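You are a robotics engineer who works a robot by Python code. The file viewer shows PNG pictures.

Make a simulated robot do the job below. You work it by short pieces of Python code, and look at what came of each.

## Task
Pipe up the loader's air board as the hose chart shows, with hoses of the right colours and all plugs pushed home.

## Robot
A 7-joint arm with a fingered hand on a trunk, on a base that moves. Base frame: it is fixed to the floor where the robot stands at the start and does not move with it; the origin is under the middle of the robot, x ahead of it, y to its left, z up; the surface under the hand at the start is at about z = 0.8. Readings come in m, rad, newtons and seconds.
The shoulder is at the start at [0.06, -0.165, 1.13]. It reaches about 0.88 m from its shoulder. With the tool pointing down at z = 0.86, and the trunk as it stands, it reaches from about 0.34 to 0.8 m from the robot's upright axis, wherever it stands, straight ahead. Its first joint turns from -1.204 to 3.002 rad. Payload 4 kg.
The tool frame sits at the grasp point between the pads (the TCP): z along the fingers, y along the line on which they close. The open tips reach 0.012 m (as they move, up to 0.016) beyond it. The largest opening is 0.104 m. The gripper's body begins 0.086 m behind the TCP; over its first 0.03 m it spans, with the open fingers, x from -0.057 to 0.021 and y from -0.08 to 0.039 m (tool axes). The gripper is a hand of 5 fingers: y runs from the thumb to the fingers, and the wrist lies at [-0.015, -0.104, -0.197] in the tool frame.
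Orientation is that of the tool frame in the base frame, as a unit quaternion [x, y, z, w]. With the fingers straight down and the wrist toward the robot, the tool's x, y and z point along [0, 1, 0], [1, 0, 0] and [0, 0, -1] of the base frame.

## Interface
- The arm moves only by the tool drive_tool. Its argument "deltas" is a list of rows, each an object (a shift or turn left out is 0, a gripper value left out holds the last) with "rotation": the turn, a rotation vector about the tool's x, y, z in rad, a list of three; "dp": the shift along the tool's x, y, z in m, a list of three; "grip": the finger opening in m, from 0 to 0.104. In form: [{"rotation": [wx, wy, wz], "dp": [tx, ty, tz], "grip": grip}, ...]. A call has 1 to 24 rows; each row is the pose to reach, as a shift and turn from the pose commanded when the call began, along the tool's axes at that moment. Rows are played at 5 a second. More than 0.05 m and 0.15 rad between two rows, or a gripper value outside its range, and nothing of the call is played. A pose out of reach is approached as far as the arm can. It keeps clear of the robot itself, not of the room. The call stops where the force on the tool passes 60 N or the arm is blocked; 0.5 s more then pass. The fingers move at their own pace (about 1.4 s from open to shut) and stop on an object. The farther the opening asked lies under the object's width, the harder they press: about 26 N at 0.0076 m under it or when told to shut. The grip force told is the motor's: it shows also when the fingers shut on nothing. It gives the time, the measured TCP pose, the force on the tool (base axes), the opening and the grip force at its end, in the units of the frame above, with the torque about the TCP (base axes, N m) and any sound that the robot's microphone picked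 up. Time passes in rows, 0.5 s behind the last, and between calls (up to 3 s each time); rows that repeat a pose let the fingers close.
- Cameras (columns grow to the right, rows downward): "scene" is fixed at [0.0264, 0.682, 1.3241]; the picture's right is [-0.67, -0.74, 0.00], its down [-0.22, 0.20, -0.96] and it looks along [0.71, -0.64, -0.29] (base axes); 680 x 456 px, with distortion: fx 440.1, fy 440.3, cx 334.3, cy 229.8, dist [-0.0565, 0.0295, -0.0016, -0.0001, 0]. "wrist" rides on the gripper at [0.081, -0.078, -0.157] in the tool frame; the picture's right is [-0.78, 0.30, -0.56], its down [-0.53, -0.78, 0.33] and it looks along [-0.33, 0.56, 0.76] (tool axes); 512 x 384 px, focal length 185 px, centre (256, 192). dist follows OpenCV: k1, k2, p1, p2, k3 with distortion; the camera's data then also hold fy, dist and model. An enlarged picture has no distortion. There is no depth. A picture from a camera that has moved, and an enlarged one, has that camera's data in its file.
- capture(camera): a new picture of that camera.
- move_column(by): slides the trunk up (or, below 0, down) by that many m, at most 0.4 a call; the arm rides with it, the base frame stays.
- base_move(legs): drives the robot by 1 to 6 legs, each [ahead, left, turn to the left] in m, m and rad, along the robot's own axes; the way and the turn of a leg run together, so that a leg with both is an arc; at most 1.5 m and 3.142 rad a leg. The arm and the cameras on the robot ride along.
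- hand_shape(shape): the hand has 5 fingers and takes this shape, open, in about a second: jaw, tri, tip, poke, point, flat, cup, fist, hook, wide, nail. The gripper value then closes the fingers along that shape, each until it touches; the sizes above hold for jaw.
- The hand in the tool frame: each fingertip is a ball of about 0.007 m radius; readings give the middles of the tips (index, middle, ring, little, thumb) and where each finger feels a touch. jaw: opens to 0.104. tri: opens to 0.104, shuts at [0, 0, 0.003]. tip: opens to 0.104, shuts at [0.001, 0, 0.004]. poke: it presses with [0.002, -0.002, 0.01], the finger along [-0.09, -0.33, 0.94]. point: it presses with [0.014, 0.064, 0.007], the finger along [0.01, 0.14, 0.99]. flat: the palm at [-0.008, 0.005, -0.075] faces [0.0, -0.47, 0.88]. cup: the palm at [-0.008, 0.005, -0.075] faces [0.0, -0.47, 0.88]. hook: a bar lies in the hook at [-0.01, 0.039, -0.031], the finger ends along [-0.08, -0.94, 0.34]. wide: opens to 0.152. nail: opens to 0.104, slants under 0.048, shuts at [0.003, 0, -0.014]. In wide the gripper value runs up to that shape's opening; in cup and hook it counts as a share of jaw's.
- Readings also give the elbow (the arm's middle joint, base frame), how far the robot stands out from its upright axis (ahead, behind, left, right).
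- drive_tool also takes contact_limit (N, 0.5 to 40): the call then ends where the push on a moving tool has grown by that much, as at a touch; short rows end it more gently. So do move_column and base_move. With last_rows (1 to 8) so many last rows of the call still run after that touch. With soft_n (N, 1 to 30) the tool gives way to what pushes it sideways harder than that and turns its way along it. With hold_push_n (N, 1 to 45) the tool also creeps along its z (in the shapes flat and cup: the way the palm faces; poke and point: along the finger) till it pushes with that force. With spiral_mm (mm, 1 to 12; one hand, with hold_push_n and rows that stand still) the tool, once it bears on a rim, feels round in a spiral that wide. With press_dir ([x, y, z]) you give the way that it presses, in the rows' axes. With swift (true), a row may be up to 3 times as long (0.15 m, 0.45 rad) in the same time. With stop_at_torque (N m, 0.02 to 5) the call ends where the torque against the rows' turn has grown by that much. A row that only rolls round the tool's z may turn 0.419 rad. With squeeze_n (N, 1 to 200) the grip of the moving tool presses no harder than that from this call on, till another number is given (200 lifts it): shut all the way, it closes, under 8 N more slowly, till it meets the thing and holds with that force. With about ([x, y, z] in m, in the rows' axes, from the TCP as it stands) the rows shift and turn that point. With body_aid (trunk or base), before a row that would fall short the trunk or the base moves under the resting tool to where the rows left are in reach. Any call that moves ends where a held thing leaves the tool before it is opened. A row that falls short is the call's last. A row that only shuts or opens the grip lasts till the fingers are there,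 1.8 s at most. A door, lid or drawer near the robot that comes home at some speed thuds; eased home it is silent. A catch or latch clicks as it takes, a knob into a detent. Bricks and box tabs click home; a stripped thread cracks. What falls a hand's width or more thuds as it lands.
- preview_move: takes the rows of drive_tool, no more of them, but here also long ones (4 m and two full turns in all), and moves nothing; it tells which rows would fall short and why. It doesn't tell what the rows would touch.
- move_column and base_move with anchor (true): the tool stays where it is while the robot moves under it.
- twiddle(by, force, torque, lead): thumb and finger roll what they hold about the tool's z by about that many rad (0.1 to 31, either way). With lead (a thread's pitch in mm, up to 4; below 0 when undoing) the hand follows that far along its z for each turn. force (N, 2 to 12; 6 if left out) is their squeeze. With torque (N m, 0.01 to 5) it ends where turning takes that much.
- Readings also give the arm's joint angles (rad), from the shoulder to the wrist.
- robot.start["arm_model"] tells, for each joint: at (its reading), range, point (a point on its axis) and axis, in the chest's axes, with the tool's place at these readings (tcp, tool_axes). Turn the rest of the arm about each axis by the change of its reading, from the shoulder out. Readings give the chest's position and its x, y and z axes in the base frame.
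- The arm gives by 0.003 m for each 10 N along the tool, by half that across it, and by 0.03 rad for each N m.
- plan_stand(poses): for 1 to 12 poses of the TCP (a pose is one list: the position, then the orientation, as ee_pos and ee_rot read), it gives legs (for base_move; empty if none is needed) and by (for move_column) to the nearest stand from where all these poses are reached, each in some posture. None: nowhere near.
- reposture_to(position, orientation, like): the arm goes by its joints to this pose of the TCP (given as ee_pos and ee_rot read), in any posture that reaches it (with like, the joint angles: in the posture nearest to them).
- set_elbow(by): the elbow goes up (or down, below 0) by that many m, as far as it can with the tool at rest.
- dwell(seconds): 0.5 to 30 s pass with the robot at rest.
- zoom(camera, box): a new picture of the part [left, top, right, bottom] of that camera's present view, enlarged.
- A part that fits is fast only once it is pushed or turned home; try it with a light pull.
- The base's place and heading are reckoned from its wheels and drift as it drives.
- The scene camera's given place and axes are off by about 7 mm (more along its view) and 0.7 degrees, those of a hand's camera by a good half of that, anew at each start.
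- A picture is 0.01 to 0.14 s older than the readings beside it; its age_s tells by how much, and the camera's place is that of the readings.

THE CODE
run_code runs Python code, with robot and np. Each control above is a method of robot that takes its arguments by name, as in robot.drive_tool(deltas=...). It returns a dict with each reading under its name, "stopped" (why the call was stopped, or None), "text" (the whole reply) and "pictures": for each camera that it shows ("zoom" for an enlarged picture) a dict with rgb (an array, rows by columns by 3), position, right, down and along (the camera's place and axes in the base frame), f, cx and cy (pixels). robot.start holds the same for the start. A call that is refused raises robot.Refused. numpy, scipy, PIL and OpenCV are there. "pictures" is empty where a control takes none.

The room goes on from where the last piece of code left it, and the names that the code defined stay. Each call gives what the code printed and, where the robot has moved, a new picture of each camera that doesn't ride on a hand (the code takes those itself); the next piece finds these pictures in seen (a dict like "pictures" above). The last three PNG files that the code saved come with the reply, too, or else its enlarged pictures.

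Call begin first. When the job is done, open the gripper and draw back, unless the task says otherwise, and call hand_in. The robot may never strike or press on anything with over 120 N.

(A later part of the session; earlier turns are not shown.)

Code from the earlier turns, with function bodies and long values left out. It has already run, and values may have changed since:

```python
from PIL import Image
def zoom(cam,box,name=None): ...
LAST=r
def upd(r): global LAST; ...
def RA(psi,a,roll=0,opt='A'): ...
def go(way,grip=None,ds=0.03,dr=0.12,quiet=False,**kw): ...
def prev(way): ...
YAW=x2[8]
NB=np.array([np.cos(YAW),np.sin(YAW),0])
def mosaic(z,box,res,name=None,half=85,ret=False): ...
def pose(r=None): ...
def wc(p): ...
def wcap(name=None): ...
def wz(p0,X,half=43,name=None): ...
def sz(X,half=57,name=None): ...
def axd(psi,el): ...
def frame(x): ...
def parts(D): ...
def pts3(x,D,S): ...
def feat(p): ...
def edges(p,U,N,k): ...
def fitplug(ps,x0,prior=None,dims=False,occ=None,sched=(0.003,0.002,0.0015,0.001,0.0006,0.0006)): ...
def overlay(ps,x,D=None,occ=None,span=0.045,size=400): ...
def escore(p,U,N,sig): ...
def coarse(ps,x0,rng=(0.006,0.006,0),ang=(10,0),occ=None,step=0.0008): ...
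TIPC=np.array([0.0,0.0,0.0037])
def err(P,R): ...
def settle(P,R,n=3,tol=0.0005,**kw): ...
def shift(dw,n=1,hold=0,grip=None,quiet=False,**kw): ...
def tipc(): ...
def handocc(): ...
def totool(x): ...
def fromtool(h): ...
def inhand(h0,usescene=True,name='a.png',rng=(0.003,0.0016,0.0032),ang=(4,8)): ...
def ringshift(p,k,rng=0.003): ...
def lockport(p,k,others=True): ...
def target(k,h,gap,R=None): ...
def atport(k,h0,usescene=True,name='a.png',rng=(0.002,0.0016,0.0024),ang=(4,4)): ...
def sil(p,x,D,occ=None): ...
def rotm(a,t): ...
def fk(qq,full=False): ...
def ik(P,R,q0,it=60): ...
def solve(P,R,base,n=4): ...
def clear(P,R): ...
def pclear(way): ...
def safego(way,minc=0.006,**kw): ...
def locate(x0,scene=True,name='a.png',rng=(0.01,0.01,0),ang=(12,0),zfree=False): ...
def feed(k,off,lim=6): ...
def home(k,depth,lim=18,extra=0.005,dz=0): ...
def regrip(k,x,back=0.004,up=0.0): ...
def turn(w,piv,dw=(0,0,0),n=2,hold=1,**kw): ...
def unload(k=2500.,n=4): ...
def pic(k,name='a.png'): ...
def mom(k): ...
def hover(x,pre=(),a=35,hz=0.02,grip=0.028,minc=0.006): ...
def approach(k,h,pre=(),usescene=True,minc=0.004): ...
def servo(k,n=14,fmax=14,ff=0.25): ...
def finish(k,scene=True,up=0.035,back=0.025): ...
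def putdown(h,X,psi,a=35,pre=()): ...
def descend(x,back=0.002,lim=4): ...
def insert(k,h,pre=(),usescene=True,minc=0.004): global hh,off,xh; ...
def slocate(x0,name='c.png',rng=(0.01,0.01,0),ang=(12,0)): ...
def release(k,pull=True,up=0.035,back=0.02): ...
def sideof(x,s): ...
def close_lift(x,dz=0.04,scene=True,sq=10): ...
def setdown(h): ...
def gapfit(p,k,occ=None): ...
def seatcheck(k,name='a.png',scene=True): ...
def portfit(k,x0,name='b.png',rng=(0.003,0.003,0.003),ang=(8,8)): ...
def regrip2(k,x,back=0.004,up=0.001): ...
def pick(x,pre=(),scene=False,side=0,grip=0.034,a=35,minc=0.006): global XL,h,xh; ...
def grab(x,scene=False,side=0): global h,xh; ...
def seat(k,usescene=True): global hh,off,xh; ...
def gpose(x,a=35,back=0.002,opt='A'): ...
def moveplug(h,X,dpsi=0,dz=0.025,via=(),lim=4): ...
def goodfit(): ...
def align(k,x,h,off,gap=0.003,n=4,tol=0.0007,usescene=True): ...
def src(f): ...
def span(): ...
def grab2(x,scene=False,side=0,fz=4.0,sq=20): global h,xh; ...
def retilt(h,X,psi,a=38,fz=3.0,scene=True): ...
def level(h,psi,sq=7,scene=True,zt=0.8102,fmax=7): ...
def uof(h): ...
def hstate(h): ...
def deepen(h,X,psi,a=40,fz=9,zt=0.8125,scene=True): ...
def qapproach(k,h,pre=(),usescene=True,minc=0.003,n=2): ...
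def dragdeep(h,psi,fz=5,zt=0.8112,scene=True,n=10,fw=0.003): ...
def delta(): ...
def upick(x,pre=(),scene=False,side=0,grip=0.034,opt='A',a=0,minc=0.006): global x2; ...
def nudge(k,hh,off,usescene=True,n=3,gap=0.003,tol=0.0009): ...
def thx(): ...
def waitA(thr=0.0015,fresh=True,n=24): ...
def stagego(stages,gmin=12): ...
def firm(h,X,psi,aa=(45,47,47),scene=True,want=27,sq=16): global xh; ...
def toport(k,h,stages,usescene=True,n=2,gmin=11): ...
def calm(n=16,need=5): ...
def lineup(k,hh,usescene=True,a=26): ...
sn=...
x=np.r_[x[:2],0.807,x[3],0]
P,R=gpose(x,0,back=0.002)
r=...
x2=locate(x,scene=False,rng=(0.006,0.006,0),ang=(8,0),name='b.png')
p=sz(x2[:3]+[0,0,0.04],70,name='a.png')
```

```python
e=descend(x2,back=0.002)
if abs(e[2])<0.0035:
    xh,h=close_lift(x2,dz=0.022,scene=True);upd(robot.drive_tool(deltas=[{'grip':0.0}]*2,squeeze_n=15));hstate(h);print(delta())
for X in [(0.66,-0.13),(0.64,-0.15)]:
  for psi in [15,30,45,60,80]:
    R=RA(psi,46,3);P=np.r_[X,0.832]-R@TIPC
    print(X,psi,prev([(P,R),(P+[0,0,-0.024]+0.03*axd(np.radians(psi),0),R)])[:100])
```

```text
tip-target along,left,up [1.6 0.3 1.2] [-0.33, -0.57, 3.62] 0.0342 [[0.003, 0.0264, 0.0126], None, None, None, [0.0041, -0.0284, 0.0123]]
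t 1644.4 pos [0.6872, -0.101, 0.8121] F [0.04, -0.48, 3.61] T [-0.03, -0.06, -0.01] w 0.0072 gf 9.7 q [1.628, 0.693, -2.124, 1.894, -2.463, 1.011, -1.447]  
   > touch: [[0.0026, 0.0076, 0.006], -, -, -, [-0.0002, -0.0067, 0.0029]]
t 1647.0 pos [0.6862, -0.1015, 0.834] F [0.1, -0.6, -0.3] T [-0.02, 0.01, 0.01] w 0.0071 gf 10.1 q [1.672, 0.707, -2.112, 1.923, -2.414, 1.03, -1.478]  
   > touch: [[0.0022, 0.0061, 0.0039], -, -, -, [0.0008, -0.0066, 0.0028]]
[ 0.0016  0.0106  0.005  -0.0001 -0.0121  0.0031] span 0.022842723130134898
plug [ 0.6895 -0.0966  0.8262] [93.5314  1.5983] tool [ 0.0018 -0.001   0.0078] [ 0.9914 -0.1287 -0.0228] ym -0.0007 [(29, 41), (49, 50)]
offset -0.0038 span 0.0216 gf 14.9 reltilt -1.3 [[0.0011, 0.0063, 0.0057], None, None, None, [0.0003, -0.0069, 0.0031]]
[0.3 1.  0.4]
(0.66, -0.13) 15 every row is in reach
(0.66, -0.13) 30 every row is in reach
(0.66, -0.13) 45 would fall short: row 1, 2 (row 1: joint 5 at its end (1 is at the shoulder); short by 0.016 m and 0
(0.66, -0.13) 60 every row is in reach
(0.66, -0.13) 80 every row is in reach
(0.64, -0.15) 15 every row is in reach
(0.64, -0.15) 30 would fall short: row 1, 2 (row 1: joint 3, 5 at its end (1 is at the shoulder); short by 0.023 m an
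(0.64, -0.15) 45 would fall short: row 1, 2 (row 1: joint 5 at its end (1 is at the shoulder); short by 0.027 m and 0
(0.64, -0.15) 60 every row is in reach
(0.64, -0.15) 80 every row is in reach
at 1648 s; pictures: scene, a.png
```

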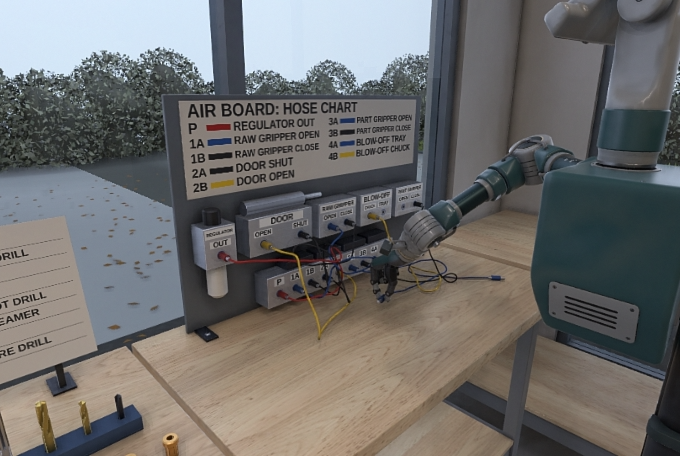

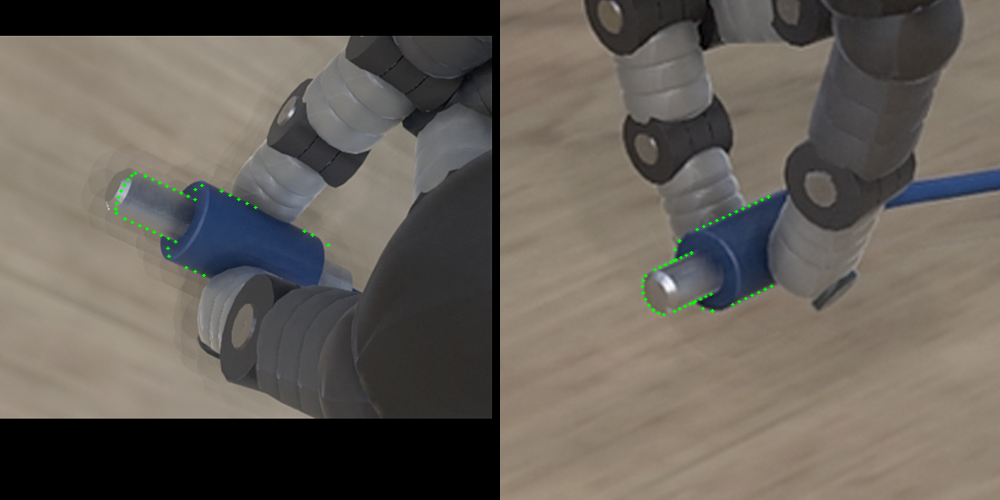

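```python
okk=stagego([(np.array([0.655,-0.12,0.842]),RA(30,12)),(np.array([0.655,-0.12,0.84]),RA(15,28))])
if okk:
    h=firm(h,np.array([0.655,-0.12]),15,aa=(40,46),sq=15,want=30)
    print(np.array(LAST['fingertips'])[[0,4],0])
```

```text
clear (0.0592, 'pip-table')
[ 0.6541 -0.1169  0.84  ] [-0.33, -0.33, -0.04] gf 14.8 delta [ 0.8  1.1 -0.3] 0.0237 thx -0.0047
clear (0.0483, 'pip4-table')
[ 0.6551 -0.1209  0.8404] [0.25, -0.09, -0.06] gf 15.0 delta [-0.1  0.8  0. ] 0.0227 thx -0.0047
clear (0.0307, 'pip4-table')
0.8157 [-1.2, -0.1, 0.6] 14.6 [[-0.0008, 0.006, 0.004], None, None, None, [-0.0049, -0.0087, 0.0039]] 0.0231
0.8141 [-1.0, 0.7, 2.1] 15.1 [[0.0003, 0.0059, 0.0037], None, None, None, [-0.0045, -0.0079, 0.003]] 0.0231
0.8131 [-1.8, 0.3, 2.8] 14.8 [[0.0007, 0.0056, 0.0043], None, None, None, [-0.0052, -0.0079, 0.0029]] 0.0238
0.8147 [-3.8, 0.6, 5.5] 15.0 [[0.0001, 0.005, 0.0037], None, None, None, [-0.0057, -0.0078, 0.0033]] 0.0224
0.8139 [-2.7, -1.0, 5.9] 15.0 [[0.0, 0.0064, 0.0043], None, None, None, [-0.0054, -0.0078, 0.0035]] 0.0224
0.8136 [-3.0, -1.9, 8.2] 15.6 [[0.0003, 0.0056, 0.0036], None, None, None, [-0.0069, -0.0081, 0.004]] 0.0224
0.8138 [-1.5, -1.2, 5.6] 15.0 [[-0.0001, 0.0055, 0.004], None, None, None, [-0.0057, -0.0078, 0.0041]] 0.0224
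0.8132 [-2.5, -0.7, 6.5] 15.2 [[0.0003, 0.0061, 0.0041], None, None, None, [-0.0073, -0.0081, 0.0036]] 0.0225
0.812 [-2.5, -0.6, 7.2] 14.6 [[-0.0005, 0.0061, 0.0043], None, None, None, [-0.007, -0.0079, 0.0033]] 0.0225
0.8131 [-2.5, -2.0, 7.7] 14.8 [[-0.0002, 0.0058, 0.0033], None, None, None, [-0.0064, -0.0086, 0.0033]] 0.0225
0.8127 [-3.5, -1.4, 6.0] 15.1 [[0.0001, 0.0062, 0.004], None, None, None, [-0.007, -0.0094, 0.004]] 0.0225
0.8131 [-2.8, -0.8, 8.8] 14.7 [[0.0003, 0.0063, 0.0039], None, None, None, [-0.0058, -0.0091, 0.0038]] 0.0228
0.8132 [-2.6, -1.3, 6.8] 14.8 [[0.0, 0.0058, 0.0045], None, None, None, [-0.0062, -0.0094, 0.005]] 0.0228
plug [ 0.6858 -0.1095  0.8383] [5.7001 3.2502] tool [-0.0001 -0.002   0.0049] [0.7936 0.1598 0.5871] ym -0.0016 [(6, 41), (40, 50)]
offset -0.0006 span 0.0228 gf 14.9 reltilt 36.0 [[-0.0002, 0.0061, 0.0044], None, None, None, [-0.0038, -0.0064, 0.003]]
[ 0.0021  0.0091  0.0038 -0.0057 -0.0123  0.002 ]
gf 14.9 [-0.2  1.4  0.8]
[ 0.0021 -0.0057]
at 1666 s; pictures: scene, a.png
```

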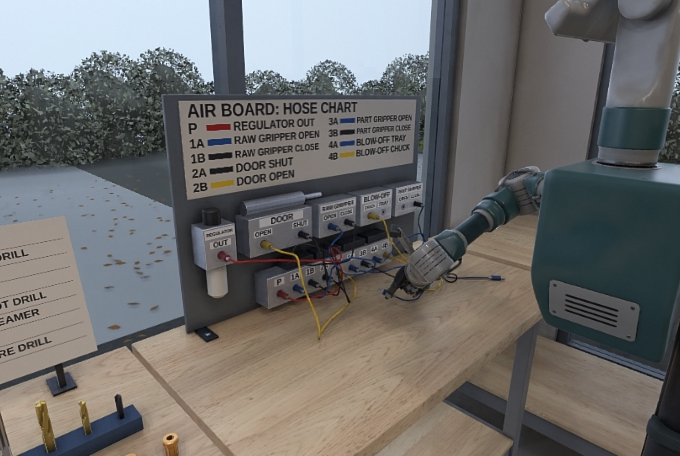

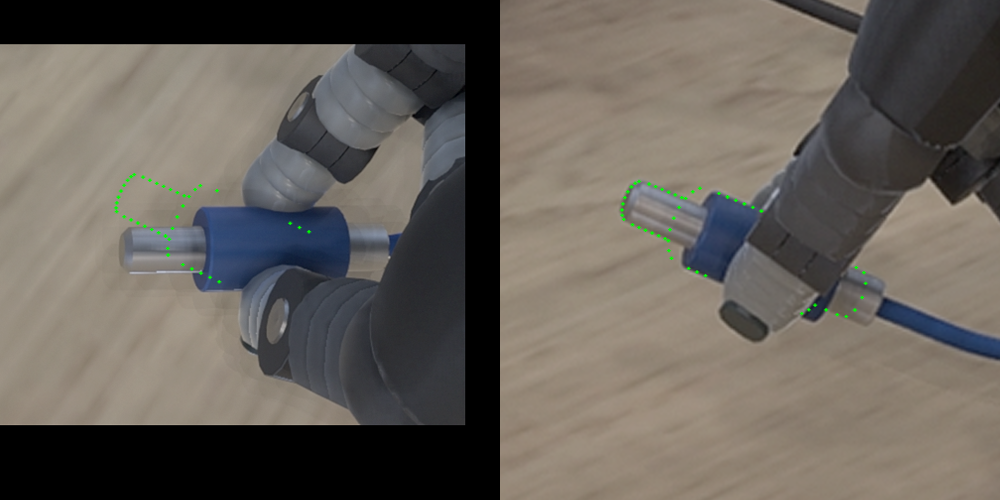

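```python
upd(robot.drive_tool(deltas=[{'grip':0.0}]*1,squeeze_n=11))
print(calm(n=10,need=6))
hB=(np.array([-0.001,-0.002,0.005]),np.array([0.92,-0.25,0.3])/np.linalg.norm([0.92,-0.25,0.3]))
xh,h=inhand(hB,usescene=True,rng=(0.003,0.0024,0.003),ang=(24,16));hstate(h)
```

```text
[(0.9, -5.4, 10.6, 0.6), (0.9, -5.4, 10.0, 0.8), (0.9, -5.4, 11.4, 0.6), (0.9, -5.7, 11.1, 0.8), (0.9, -5.7, 10.5, 0.6), (0.9, -5.7, 10.7, 0.6)]
True
plug [ 0.6839 -0.1112  0.8364] [37.4598 22.8187] tool [-0.0029 -0.0007  0.0047] [ 0.892  -0.3667  0.2644] ym -0.0022 [(27, 39), (52, 58)]
offset -0.0019 span 0.0231 gf 10.7 reltilt 15.3 [[-0.001, 0.0051, 0.0038], None, None, None, [-0.0046, -0.008, 0.003]]
at 1670 s; pictures: scene, a.png
```

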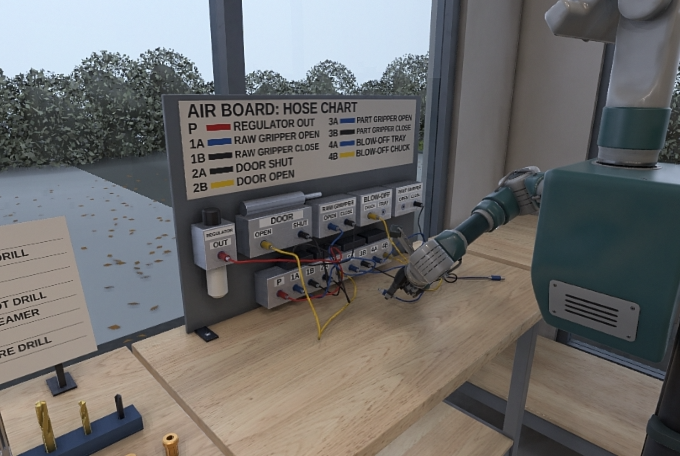

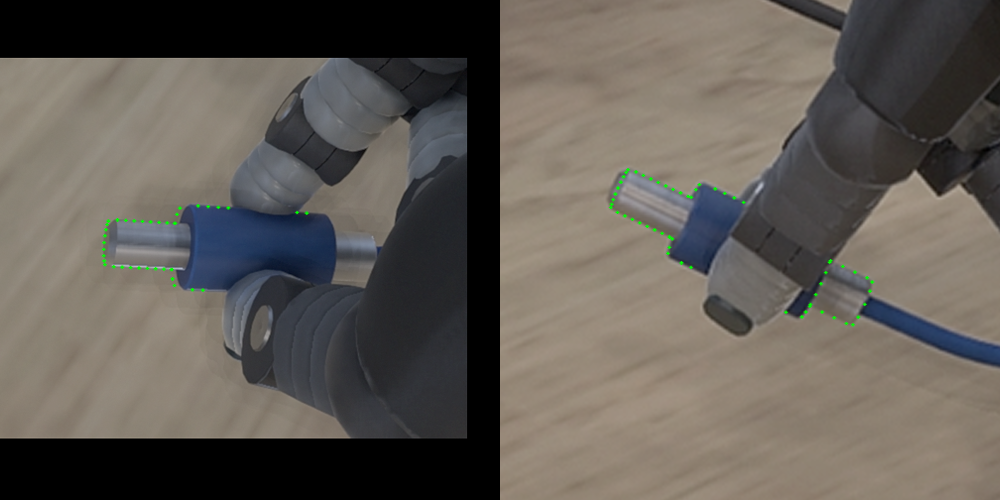

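```python
r=safego([(np.array([0.665,-0.125,0.84]),RA(25,20)),(np.array([0.655,-0.135,0.828]),RA(50,15))],ds=0.012,dr=0.08,quiet=True)
xq=fromtool(h)
shift([0,0,-0.02],n=10,contact_limit=2,quiet=True)
shift([0,0,0],n=1,grip=0.034,quiet=True,squeeze_n=200); shift([0,0,0.03],n=3,hold=1,quiet=True)
x=locate(np.r_[xq[:2],0.807,np.radians(70),0],scene=True,rng=(0.012,0.012,0),ang=(24,0),name='c.png')
x=np.r_[x[:2],0.807,x[3],0]
if goodfit():
    P,R=gpose(x,0)
    r=safego([(P+[0,0,0.03],R),(P+[0,0,0.02],R)],grip=0.034)
    upd(robot.dwell(seconds=0.5))
    x2=locate(x,scene=False,rng=(0.006,0.006,0),ang=(8,0),name='b.png')
```

```text
clear (0.0422, 'pip4-table')
t 1674.4 pos [0.6525, -0.1367, 0.814] F [-0.4, -0.6, -0.4] T [0.03, -0.01, 0.01] w 0.0048 gf 11.0 q [1.522, 0.805, -2.066, 2.051, -2.585, 1.306, -0.771] STOP stopped in row 9: the force on the tool changed by as much as was asked; the commanded pose now lies on the row's line, as far along as the tool got
   > touch: [[-0.0008, 0.0053, 0.0035], -, -, -, [-0.0058, -0.0082, 0.0027]]
   > stopped in row 9: the force on the tool changed by as much as was asked; the commanded pose now lies on the row's line, as far along as the tool got
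plug [ 0.6472 -0.1335  0.8067] [75.374  -0.0569] [(36, 43), (67, 73)]
clear (0.0547, 'pip-table')
t 1679.6 pos [0.6442, -0.1387, 0.8292] F [0.0, -0.9, -0.2] T [0.01, 0.01, 0.01] w 0.0355 gf 0.1 q [1.693, 0.791, -2.166, 2.07, -2.459, 1.187, -1.281]  
plug [ 0.6481 -0.1337  0.8067] [75.6113  1.1072] [(61, 67)]
at 1680 s; pictures: scene, c.png, b.png
```

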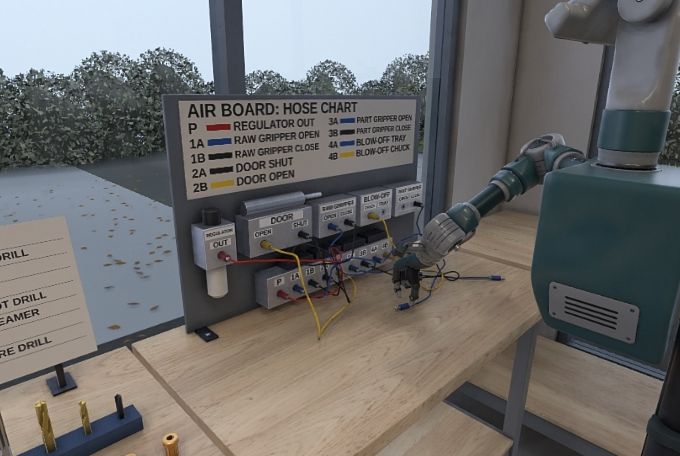

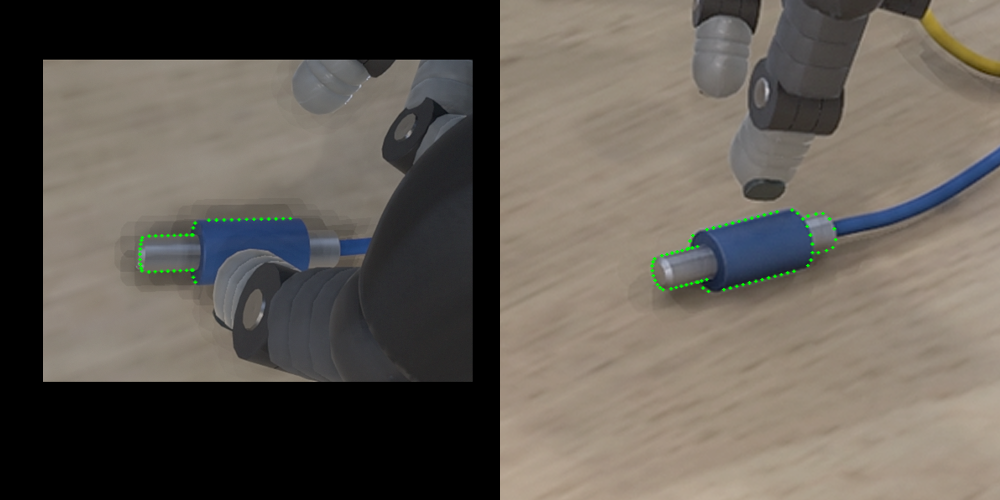

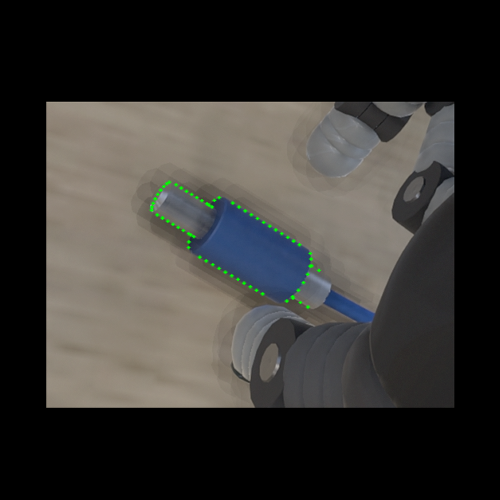

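```python
e=descend(x2,back=0.002)
if abs(e[2])<0.0035:
    xh,h=close_lift(x2,dz=0.022,scene=True);upd(robot.drive_tool(deltas=[{'grip':0.0}]*2,squeeze_n=14));hstate(h);print(delta())
    calm(n=6,need=4)
    f=np.array(LAST['fingertips'])
    if abs(f[0,0]-f[4,0])<0.003 and LAST['grip_force']>11:
        h=firm(h,np.array([0.645,-0.135]),76,aa=(40,46),sq=14,want=30)
        print(np.array(LAST['fingertips'])[[0,4],0])
```

```text
tip-target along,left,up [-1.9 -0.1  2.7] [-0.94, -0.08, 4.29] 0.0357 [[0.0026, 0.0263, 0.0115], None, None, None, [0.0029, -0.0298, 0.0121]]
t 1685.5 pos [0.6432, -0.1404, 0.813] F [0.01, 0.03, 3.55] T [0.02, -0.04, 0.02] w 0.0117 gf 10.3 q [1.649, 0.782, -2.173, 2.047, -2.508, 1.173, -1.255]  
   > touch: [[0.0009, 0.0081, 0.0064], -, -, -, [-0.0006, -0.007, 0.0028]]
t 1688.3 pos [0.6415, -0.1402, 0.8328] F [0.3, -0.6, -0.3] T [-0.02, -0.02, 0.02] w 0.0116 gf 10.3 q [1.695, 0.801, -2.157, 2.079, -2.457, 1.192, -1.29]  
   > touch: [[0.0014, 0.0062, 0.0031], -, -, -, [-0.0001, -0.0067, 0.0021]]
[ 0.0011  0.0106  0.0033  0.0001 -0.0133  0.0016] span 0.023981242670053606
plug [ 0.6474 -0.1353  0.8269] [77.9334  1.2396] tool [0.0025 0.0011 0.0059] [ 0.9987 -0.0442 -0.0257] ym -0.0013 [(30, 43), (40, 50)]
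offset -0.0033 span 0.0222 gf 14.8 reltilt -1.5 [[0.0008, 0.0073, 0.0043], None, None, None, [0.0001, -0.007, 0.0025]]
[0.4 0.6 0.7]
[(1.1, -0.9, 14.6, 0.4), (1.1, -0.9, 14.0, 0.4), (1.1, -0.9, 14.0, 0.5), (1.1, -0.9, 13.9, 0.0)]
clear (0.0307, 'pip4-table')
0.8176 [0.1, -0.2, 0.2] 13.8 [[0.0009, 0.0068, 0.003], None, None, None, [-0.0001, -0.0075, 0.0029]] 0.0228
0.8154 [0.2, 0.1, 1.6] 13.9 [[0.0004, 0.0074, 0.0029], None, None, None, [0.0, -0.0065, 0.0025]] 0.0228
0.8147 [-0.6, -0.2, 0.9] 14.0 [[0.001, 0.006, 0.0031], None, None, None, [0.0, -0.0066, 0.0036]] 0.0228
0.8127 [-1.1, -1.5, 2.3] 14.5 [[0.0014, 0.0056, 0.0027], None, None, None, [0.0004, -0.0069, 0.0029]] 0.0228
0.8123 [-0.3, -1.3, 2.7] 14.5 [[0.0013, 0.006, 0.0036], None, None, None, [-0.0003, -0.007, 0.0032]] 0.0228
0.811 [-0.2, -1.1, 2.7] 14.7 [[0.0004, 0.0063, 0.0028], None, None, None, [-0.0007, -0.0069, 0.003]] 0.0223
0.8091 [-0.3, -2.0, 4.9] 14.6 [[0.0016, 0.0056, 0.0041], None, None, None, [0.0003, -0.0071, 0.0026]] 0.0231
0.8084 [-1.4, -1.5, 3.9] 14.2 [[0.0006, 0.0057, 0.0036], None, None, None, [-0.0004, -0.0073, 0.003]] 0.0172
0.808 [-0.2, -2.3, 6.8] 13.7 [[0.0001, 0.0071, 0.0042], None, None, None, [0.0006, -0.0083, 0.003]] 0.018
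0.8074 [-1.1, -2.5, 6.7] 14.3 [[-0.0008, 0.0071, 0.0037], None, None, None, [-0.0005, -0.0075, 0.0027]] 0.018
plug [ 0.6513 -0.1059  0.8358] [80.2885 16.0658] tool [ 0.0044 -0.001   0.0051] [ 0.9105 -0.0768  0.4063] ym -0.0004 [(48, 50), (35, 50)]
offset -0.0006 span 0.018 gf 14.3 reltilt 24.0 [[0.0009, 0.005, 0.0023], None, None, None, [0.0, -0.007, 0.0021]]
[ 0.0005  0.0085  0.0036  0.0007 -0.0094  0.002 ]
clear (0.024, 'pip4-table')
0.8183 [0.0, -0.3, -0.8] 14.5 [[0.0014, 0.0061, 0.0028], None, None, None, [-0.0002, -0.0073, 0.002]] 0.018
0.8164 [0.3, 0.2, 0.2] 14.1 [[0.0008, 0.0058, 0.0031], None, None, None, [0.001, -0.0069, 0.0022]] 0.0186
0.814 [1.0, 0.4, -0.4] 13.7 [[0.0001, 0.0066, 0.003], None, None, None, [0.0017, -0.0075, 0.0024]] 0.0186
0.8141 [0.6, -0.3, 0.4] 14.0 [[0.0014, 0.0067, 0.0023], None, None, None, [0.0001, -0.0075, 0.0023]] 0.0186
0.8126 [-0.2, 0.0, -0.1] 14.0 [[0.001, 0.0058, 0.0034], None, None, None, [0.0003, -0.0076, 0.0019]] 0.0186
0.8108 [0.9, -1.1, -0.4] 13.9 [[0.0008, 0.0057, 0.0034], None, None, None, [0.0006, -0.0068, 0.0015]] 0.0186
0.8095 [0.7, -0.1, 0.2] 14.5 [[0.0012, 0.0059, 0.0024], None, None, None, [0.001, -0.0067, 0.002]] 0.0186
0.8082 [0.3, -2.0, 1.9] 13.4 [[0.0018, 0.0054, 0.0021], None, None, None, [0.0003, -0.0077, 0.0023]] 0.0186
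0.8092 [-1.0, -1.7, 3.3] 14.0 [[0.0005, 0.0063, 0.0042], None, None, None, [0.0005, -0.0075, 0.0019]] 0.019
0.8079 [-1.0, -2.8, 6.0] 14.1 [[0.0017, 0.0058, 0.0045], None, None, None, [0.0, -0.009, 0.0045]] 0.0201
0.8079 [-1.3, -3.0, 7.9] 14.5 [[0.0006, 0.0063, 0.0039], None, None, None, [-0.0004, -0.0093, 0.0038]] 0.0201
0.8091 [-1.4, -2.7, 8.2] 14.1 [[-0.0005, 0.0063, 0.0054], None, None, None, [-0.0016, -0.0087, 0.0038]] 0.0201
0.8093 [-1.3, -2.9, 7.9] 14.4 [[-0.0003, 0.0066, 0.0044], None, None, None, [-0.0009, -0.0089, 0.0049]] 0.0201
plug [ 0.654  -0.0989  0.8345] [82.5464 14.9644] tool [ 0.0028 -0.0018  0.0058] [ 0.8484 -0.1277  0.5137] ym -0.0005 [(46, 49), (36, 50)]
offset -0.0011 span 0.0183 gf 13.4 reltilt 30.9 [[0.0006, 0.006, 0.0031], None, None, None, [-0.0002, -0.008, 0.0021]]
[ 0.0005  0.0085  0.0041 -0.0001 -0.0096  0.0018]
gf 13.4 [-0.  -0.5 -0.4]
[ 0.0005 -0.0001]
at 1712 s; pictures: scene, a.png
```

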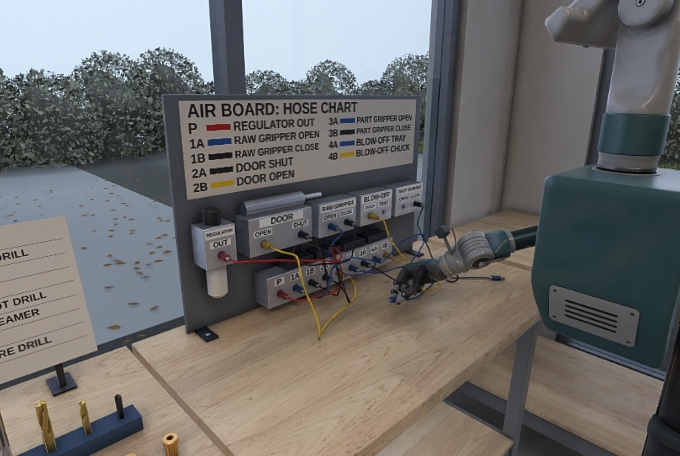

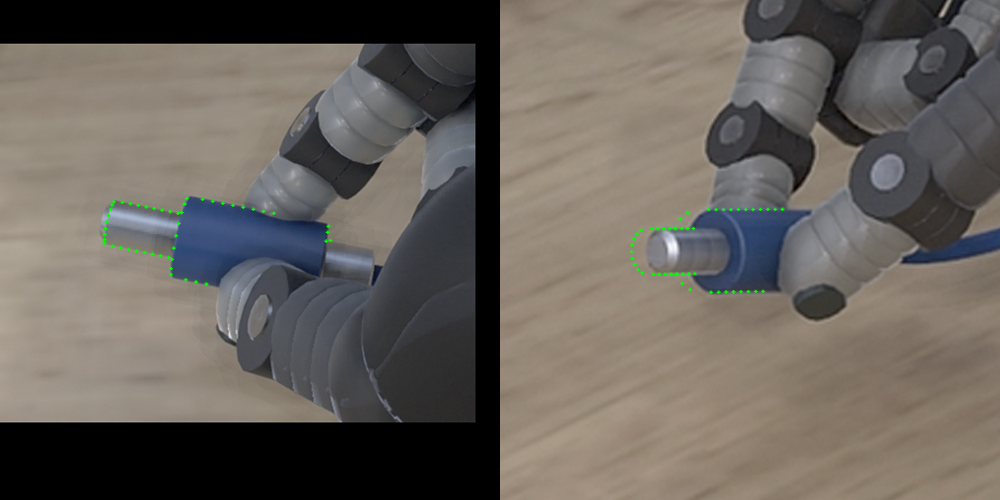

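```python
for sq in (10,18,24,14):
    r=upd(robot.drive_tool(deltas=[{'grip':0.0}]*4,squeeze_n=sq));f=np.array(r['fingertips'])
    print(sq,r['grip_force'],round(span(),4),r['gripper_width'],f[[0,4]].ravel(),delta(),r['stopped'])
    if delta() is None: break
xh,h=inhand(h,usescene=True,ang=(8,8));hstate(h)
```

```text
10 10.3 0.0192 0.0069 [ 0.0021  0.0078  0.0041 -0.0008 -0.0111  0.0024] [-0.9  0.5 -0.3] None
18 18.5 0.0176 0.005 [ 0.0009  0.0078  0.0041 -0.0017 -0.0096  0.0028] [ 0.3 -0.3  0.3] None
24 23.6 0.0185 0.0043 [ 0.0009  0.0078  0.0041 -0.001  -0.0105  0.0018] [ 0.1  0.7 -0. ] None
14 14.1 0.0178 0.0056 [ 0.0009  0.0078  0.0041  0.0007 -0.01    0.0029] [ 0.4  0.2 -0.9] None
plug [ 0.6545 -0.0986  0.835 ] [77.9111 15.8433] tool [ 0.0036 -0.0015  0.0058] [ 0.8621 -0.0532  0.5039] ym -0.0011 [(45, 47), (33, 48)]
offset -0.0006 span 0.0178 gf 14.1 reltilt 30.3 [[0.0011, 0.0053, 0.0029], None, None, None, [0.0013, -0.0071, 0.0024]]
at 1716 s; pictures: scene, a.png
```

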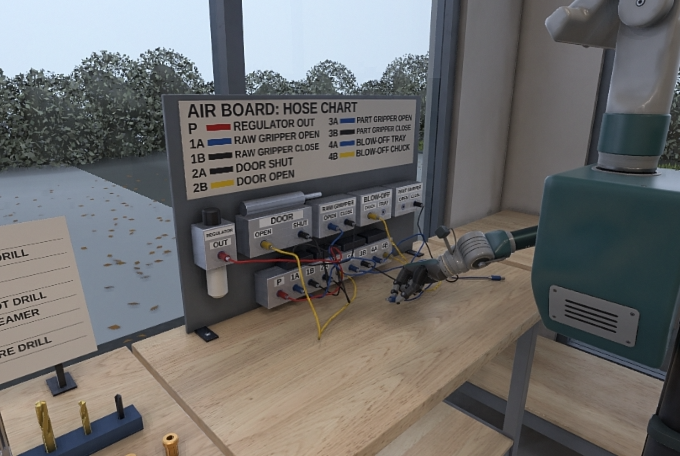

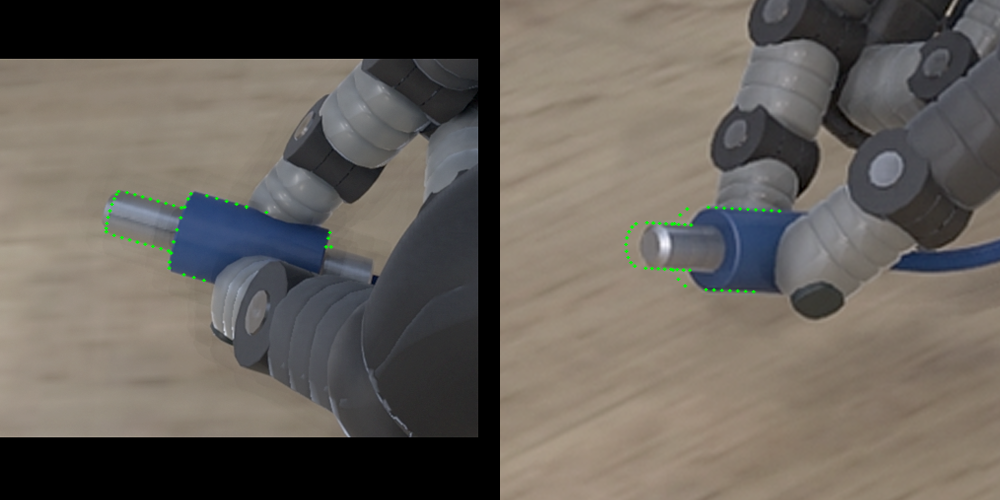

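```python
import inspect
exec(inspect.getsource(servo).replace('<0.0175','<SPANMIN'));SPANMIN=0.0135
P,R=target('PO',h,0.008,RA(np.degrees(YAW),31))
okk=stagego([(np.array([0.645,-0.15,0.89]),RA(60,28)),(np.array([0.66,-0.26,0.96]),RA(25,28)),(np.array([0.73,-0.35,0.99]),R),(P-NB*0.035,R),(P-NB*0.012,R)],gmin=11)
p=zoom('scene',[355,180,515,330]);Image.fromarray(p['rgb']).save('c.png')
if okk:
    print(calm(n=8,need=4))
    xh,hh,off=atport('PO',h,True,rng=(0.003,0.0024,0.0024),ang=(20,12));hstate(hh)
```

```text
clear (0.0439, 'pip4-table')
[ 0.6446 -0.1489  0.8918] [-0.06, 0.0, -0.06] gf 13.7 delta [ 0.5 -0.1 -0. ] 0.0184 thx -0.0002
clear (0.1115, 'pip4-table')
[ 0.6602 -0.2608  0.9587] [-0.31, -0.08, -0.24] gf 14.3 delta [ 0.3 -0.4 -0.9] 0.02 thx -0.0093
clear (0.0936, 'pip-PC')
[ 0.7305 -0.3501  0.992 ] [0.09, 0.03, -0.24] gf 14.3 delta [ 0.5 -0.6 -1.4] 0.02 thx -0.0093
clear (0.0456, 'pip-PC')
[ 0.7781 -0.373   0.9921] [-0.4, 0.46, -0.18] gf 14.2 delta [ 0.5 -0.4 -1. ] 0.02 thx -0.0093
clear (0.0303, 'pip-PC')
[ 0.7992 -0.37    0.9939] [-0.09, -0.08, -0.34] gf 14.0 delta [ 0.6 -0.4 -0.9] 0.02 thx -0.0093
[(9.5, -9.3, 13.7, -0.8), (9.5, -9.3, 13.9, -0.8), (9.5, -9.3, 13.8, -0.7), (9.5, -9.3, 13.9, -0.5)]
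True
  ring [('PO', [1.3, -0.3], 0.53)]
  ring [('BT', [0.1, 0.0], 0.44), ('PO', [0.2, -0.0], 0.44)]
PO tip (in,left,up) mm [-21.9  -9.    4.1] yaw,el [-20.3   9.9] tool [ 0.0052 -0.0007  0.008 ] [0.9005 0.2943 0.3203] ym 0.0009 [(16, 54), (17, 48)]
offset -0.0051 span 0.02 gf 13.9 reltilt 18.7 [[0.0065, 0.0036, 0.0013], None, None, None, [-0.0062, -0.0018, -0.0009]]
at 1731 s; pictures: scene, c.png, a.png
```

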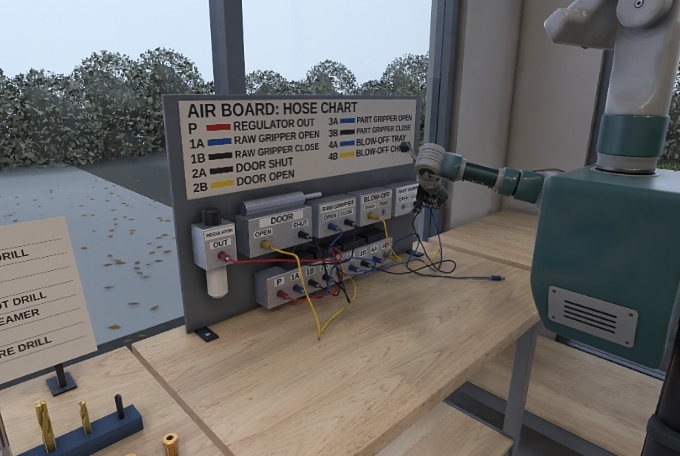

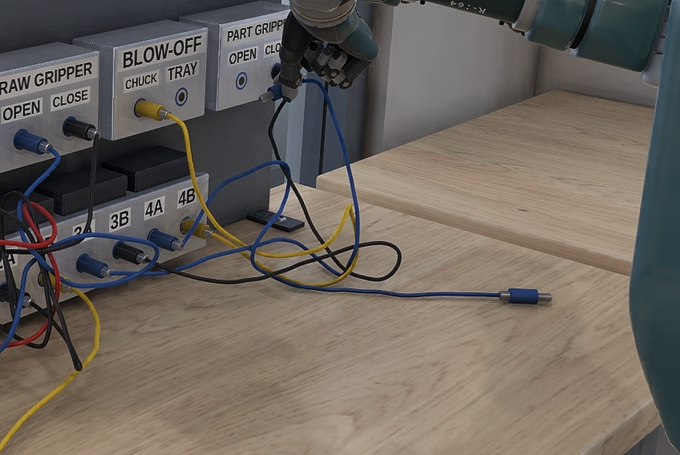

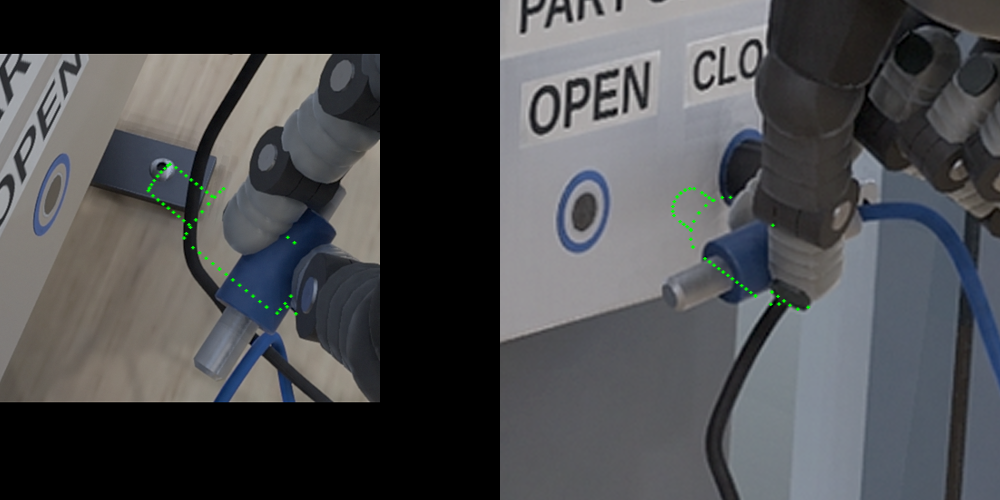

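```python
P0,R0=pose()
r=go([(np.array([0.73,-0.35,0.985]),R0),(np.array([0.66,-0.25,0.92]),RA(0,20)),(np.array([0.645,-0.15,0.835]),RA(0,12))],ds=0.018,dr=0.1)
print(np.array(LAST['fingertips'])[[0,4]],LAST.get('heard'))
if LAST.get('touch'):
    shift([0,0,-0.026],n=13,contact_limit=2,quiet=True)
shift([0,0,0],n=1,grip=0.04,quiet=True,squeeze_n=200); shift([0,0,0.035],n=3,hold=1,quiet=True)
p=zoom('scene',[355,200,515,330]);Image.fromarray(p['rgb']).save('c.png')
p0=wcap();wz(p0,np.array([0.645,-0.15,0.807]),70,name='b.png');None
```

```text
t 1735.5 pos [0.6428, -0.1507, 0.8358] F [0.6, 0.6, -0.3] T [0.0, 0.0, 0.01] w 0.003 gf 14.1 q [1.351, 0.616, -1.705, 1.852, -2.199, 1.937, -0.264]  
   > touch: [[0.0067, 0.0023, 0.0001], -, -, -, [-0.0071, -0.0023, 0.0004]]
[[ 0.0085  0.0011  0.0024]
 [-0.0101 -0.0017 -0.0012]] None
t 1738.6 pos [0.6415, -0.1529, 0.813] F [-0.2, -0.7, 2.1] T [0.02, -0.03, 0.01] w 0.0027 gf 13.7 q [1.471, 0.579, -1.911, 1.827, -2.103, 1.798, -0.178] STOP stopped in row 13: the force on the tool changed by as much as was asked; the commanded pose now lies on the row's line, as far along as the tool got
   > touch: [[0.0055, 0.002, -0.0001], -, -, -, [-0.0078, -0.001, -0.0007]]
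   > stopped in row 13: the force on the tool changed by as much as was asked; the commanded pose now lies on the row's line, as far along as the tool got
at 1741 s; pictures: scene, c.png, b.png
```

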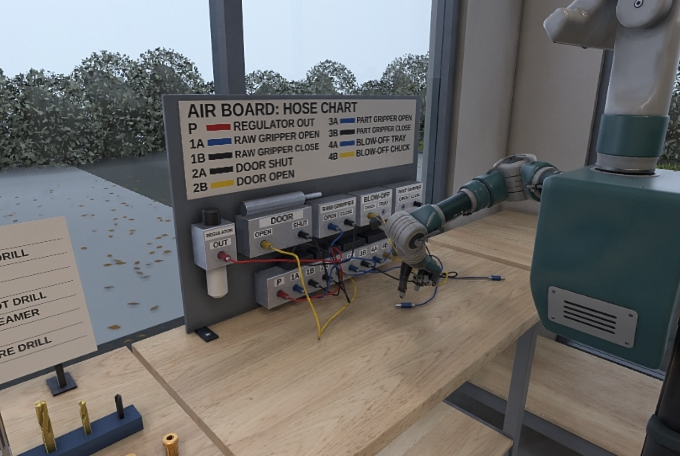

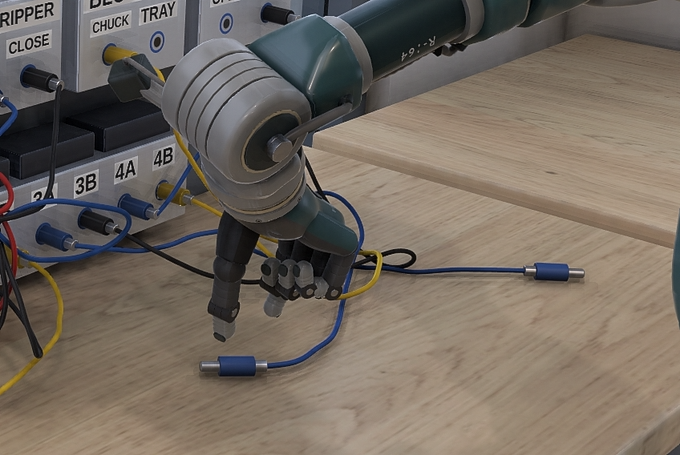

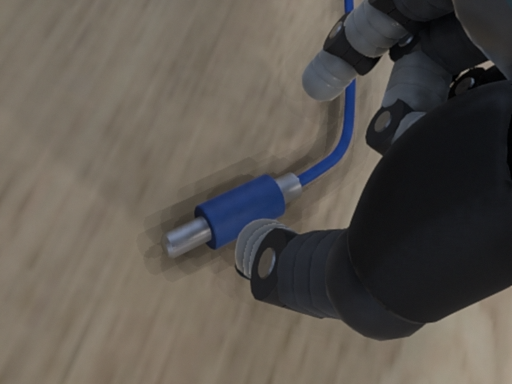

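```python
x=locate(np.r_[0.645,-0.14,0.807,np.radians(52),0],scene=True,rng=(0.015,0.015,0),ang=(24,0),name='c.png')
x=np.r_[x[:2],0.807,x[3],0]
if goodfit():
    P,R=gpose(x,0)
    r=safego([(P+[0,0,0.035],R),(P+[0,0,0.02],R)],grip=0.034)
    upd(robot.dwell(seconds=0.5))
    x2=locate(x,scene=False,rng=(0.006,0.006,0),ang=(8,0),name='b.png')
    if goodfit():
        e=descend(x2,back=0.002)
        if abs(e[2])<0.0035:
            xh,h=close_lift(x2,dz=0.022,scene=True);upd(robot.drive_tool(deltas=[{'grip':0.0}]*2,squeeze_n=12));hstate(h);print(delta())
            calm(n=6,need=4)
```

```text
plug [ 0.6474 -0.1417  0.8069] [48.8183 -0.3535] [(48, 63), (71, 75)]
clear (0.0547, 'pip-table')
t 1743.1 pos [0.6424, -0.1456, 0.8326] F [-0.1, -0.4, 0.0] T [0.0, -0.02, 0.02] w 0.0324 gf 0.0 q [1.703, 0.668, -2.136, 2.012, -2.258, 1.461, -0.906]  
plug [ 0.6494 -0.1424  0.8069] [49.286   1.0416] [(69, 71)]
tip-target along,left,up [ 1.2 -0.6  2.1] [-0.82, -0.37, 3.91] 0.034 [[0.0027, 0.0259, 0.0124], None, None, None, [0.0044, -0.0291, 0.0118]]
t 1749.3 pos [0.6462, -0.1469, 0.8125] F [0.46, -0.55, 4.36] T [-0.03, -0.06, -0.03] w 0.0105 gf 10.1 q [1.66, 0.651, -2.15, 1.977, -2.297, 1.438, -0.887]  
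   > touch: [[0.0023, 0.0069, 0.0061], -, -, -, [-0.0004, -0.0096, 0.0027]]
t 1751.9 pos [0.6443, -0.1472, 0.8316] F [-0.1, 0.5, -0.5] T [-0.01, -0.01, -0.01] w 0.0102 gf 10.4 q [1.7, 0.67, -2.131, 2.007, -2.258, 1.461, -0.913]  
   > touch: [[0.0011, 0.005, 0.0041], -, -, -, [-0.0008, -0.0092, 0.0026]]
[ 0.0009  0.0099  0.0039  0.0003 -0.0134  0.0018] span 0.023402136654587763
plug [ 0.6464 -0.1416  0.827 ] [51.1883 -0.3   ] tool [ 0.0007 -0.0036  0.0045] [ 0.999  -0.044   0.0034] ym -0.0017 [(36, 45), (53, 58)]
offset -0.0016 span 0.0246 gf 12.1 reltilt 0.2 [[0.0007, 0.0054, 0.0044], None, None, None, [0.0007, -0.0095, 0.0037]]
[0.2 0.6 1.1]
[(2.3, 0.2, 12.3, 0.8), (2.3, 0.2, 11.9, -0.0), (1.7, 1.0, 11.6, 0.3), (1.7, 1.0, 11.9, -0.1), (1.7, 1.0, 12.1, 0.1), (1.7, 1.0, 11.8, 0.4)]
at 1755 s; pictures: scene, c.png, b.png, a.png
```

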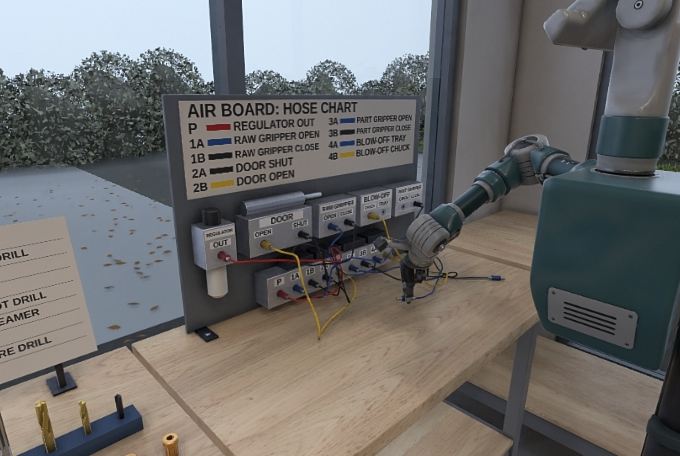

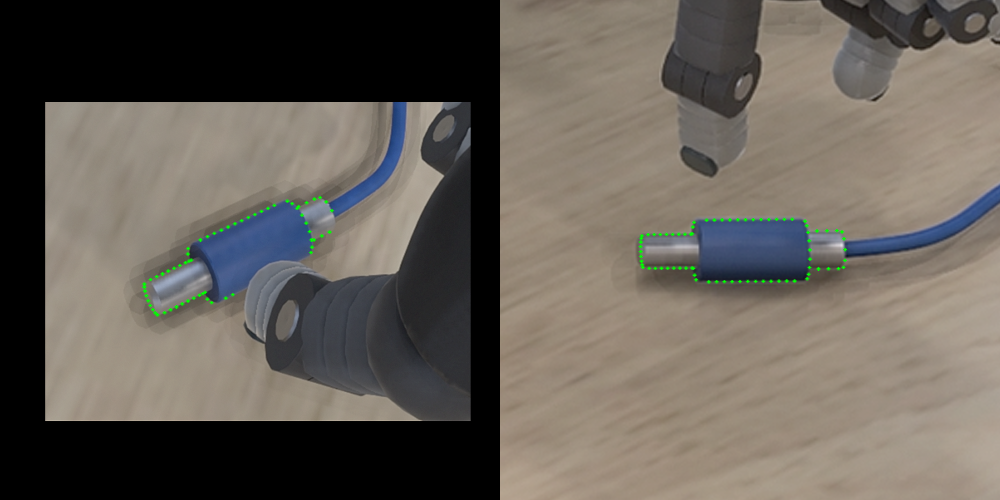

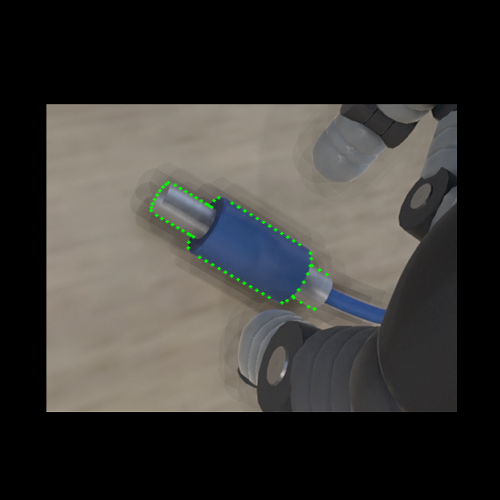

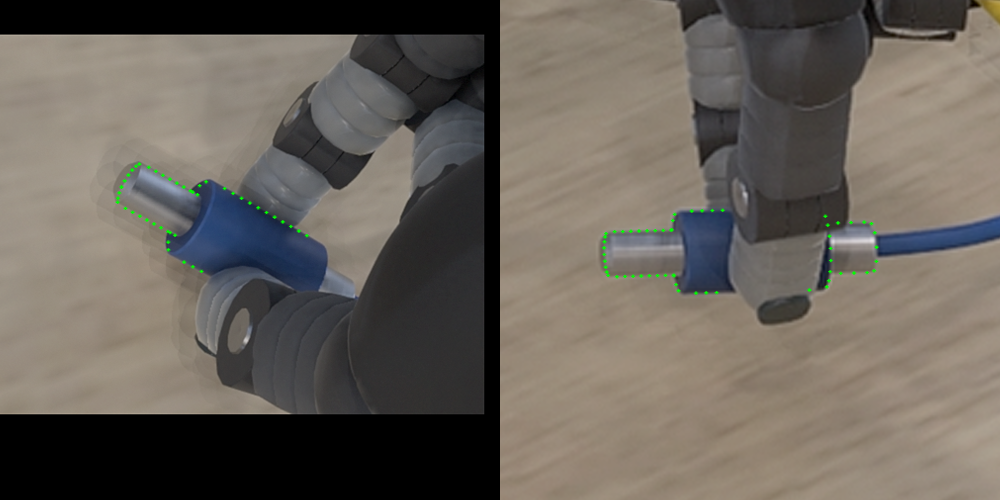

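```python
h=firm(h,np.array([0.655,-0.135]),64,aa=(42,),sq=13,want=28)
print(np.array(LAST['fingertips'])[[0,4],0])
```

```text
clear (0.0286, 'pip4-table')
0.8171 [-0.4, -0.4, -0.4] 13.3 [[0.0014, 0.004, 0.0022], None, None, None, [0.0008, -0.0085, 0.0026]] 0.0231
0.8153 [0.0, -1.4, 1.0] 13.7 [[0.0006, 0.0046, 0.0034], None, None, None, [0.0006, -0.0096, 0.0028]] 0.0231
0.8146 [-0.8, -0.4, 2.6] 13.5 [[0.0009, 0.0049, 0.0026], None, None, None, [0.001, -0.0094, 0.0035]] 0.0231
0.8134 [-0.2, -0.6, 2.7] 13.2 [[0.001, 0.0053, 0.0032], None, None, None, [0.0007, -0.0091, 0.0031]] 0.0231
0.8113 [0.1, -1.3, 1.7] 13.8 [[0.0013, 0.0054, 0.0033], None, None, None, [0.0013, -0.0091, 0.0035]] 0.0231
0.8107 [-1.1, -0.9, 2.7] 13.0 [[0.0004, 0.0056, 0.0034], None, None, None, [0.0008, -0.0093, 0.0032]] 0.0231
0.8097 [-1.0, -0.2, 4.5] 12.5 [[0.0015, 0.0055, 0.0027], None, None, None, [0.0007, -0.0092, 0.0024]] 0.0231
0.8078 [-1.4, -0.4, 3.7] 13.2 [[0.0007, 0.0052, 0.0027], None, None, None, [-0.0003, -0.009, 0.0037]] 0.0181
0.8079 [-1.3, -2.3, 6.9] 12.4 [[0.0008, 0.0056, 0.0045], None, None, None, [-0.0005, -0.0101, 0.0053]] 0.0181
0.8073 [-2.0, -2.9, 7.2] 12.6 [[0.001, 0.0058, 0.0038], None, None, None, [-0.0001, -0.0092, 0.0039]] 0.0181
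plug [ 0.6643 -0.1117  0.8361] [67.2275 10.0123] tool [ 0.0013 -0.0011  0.0039] [ 0.8461 -0.0598  0.5297] ym -0.0022 [(36, 40), (35, 47)]
offset -0.0007 span 0.0182 gf 12.7 reltilt 32.0 [[0.0007, 0.005, 0.0029], None, None, None, [0.0008, -0.0082, 0.002]]
[ 0.0006  0.0069  0.0028  0.0001 -0.0113  0.0023]
gf 12.7 [ 0.4  0.6 -0.1]
[0.0006 0.0001]
at 1767 s; pictures: scene, a.png
```

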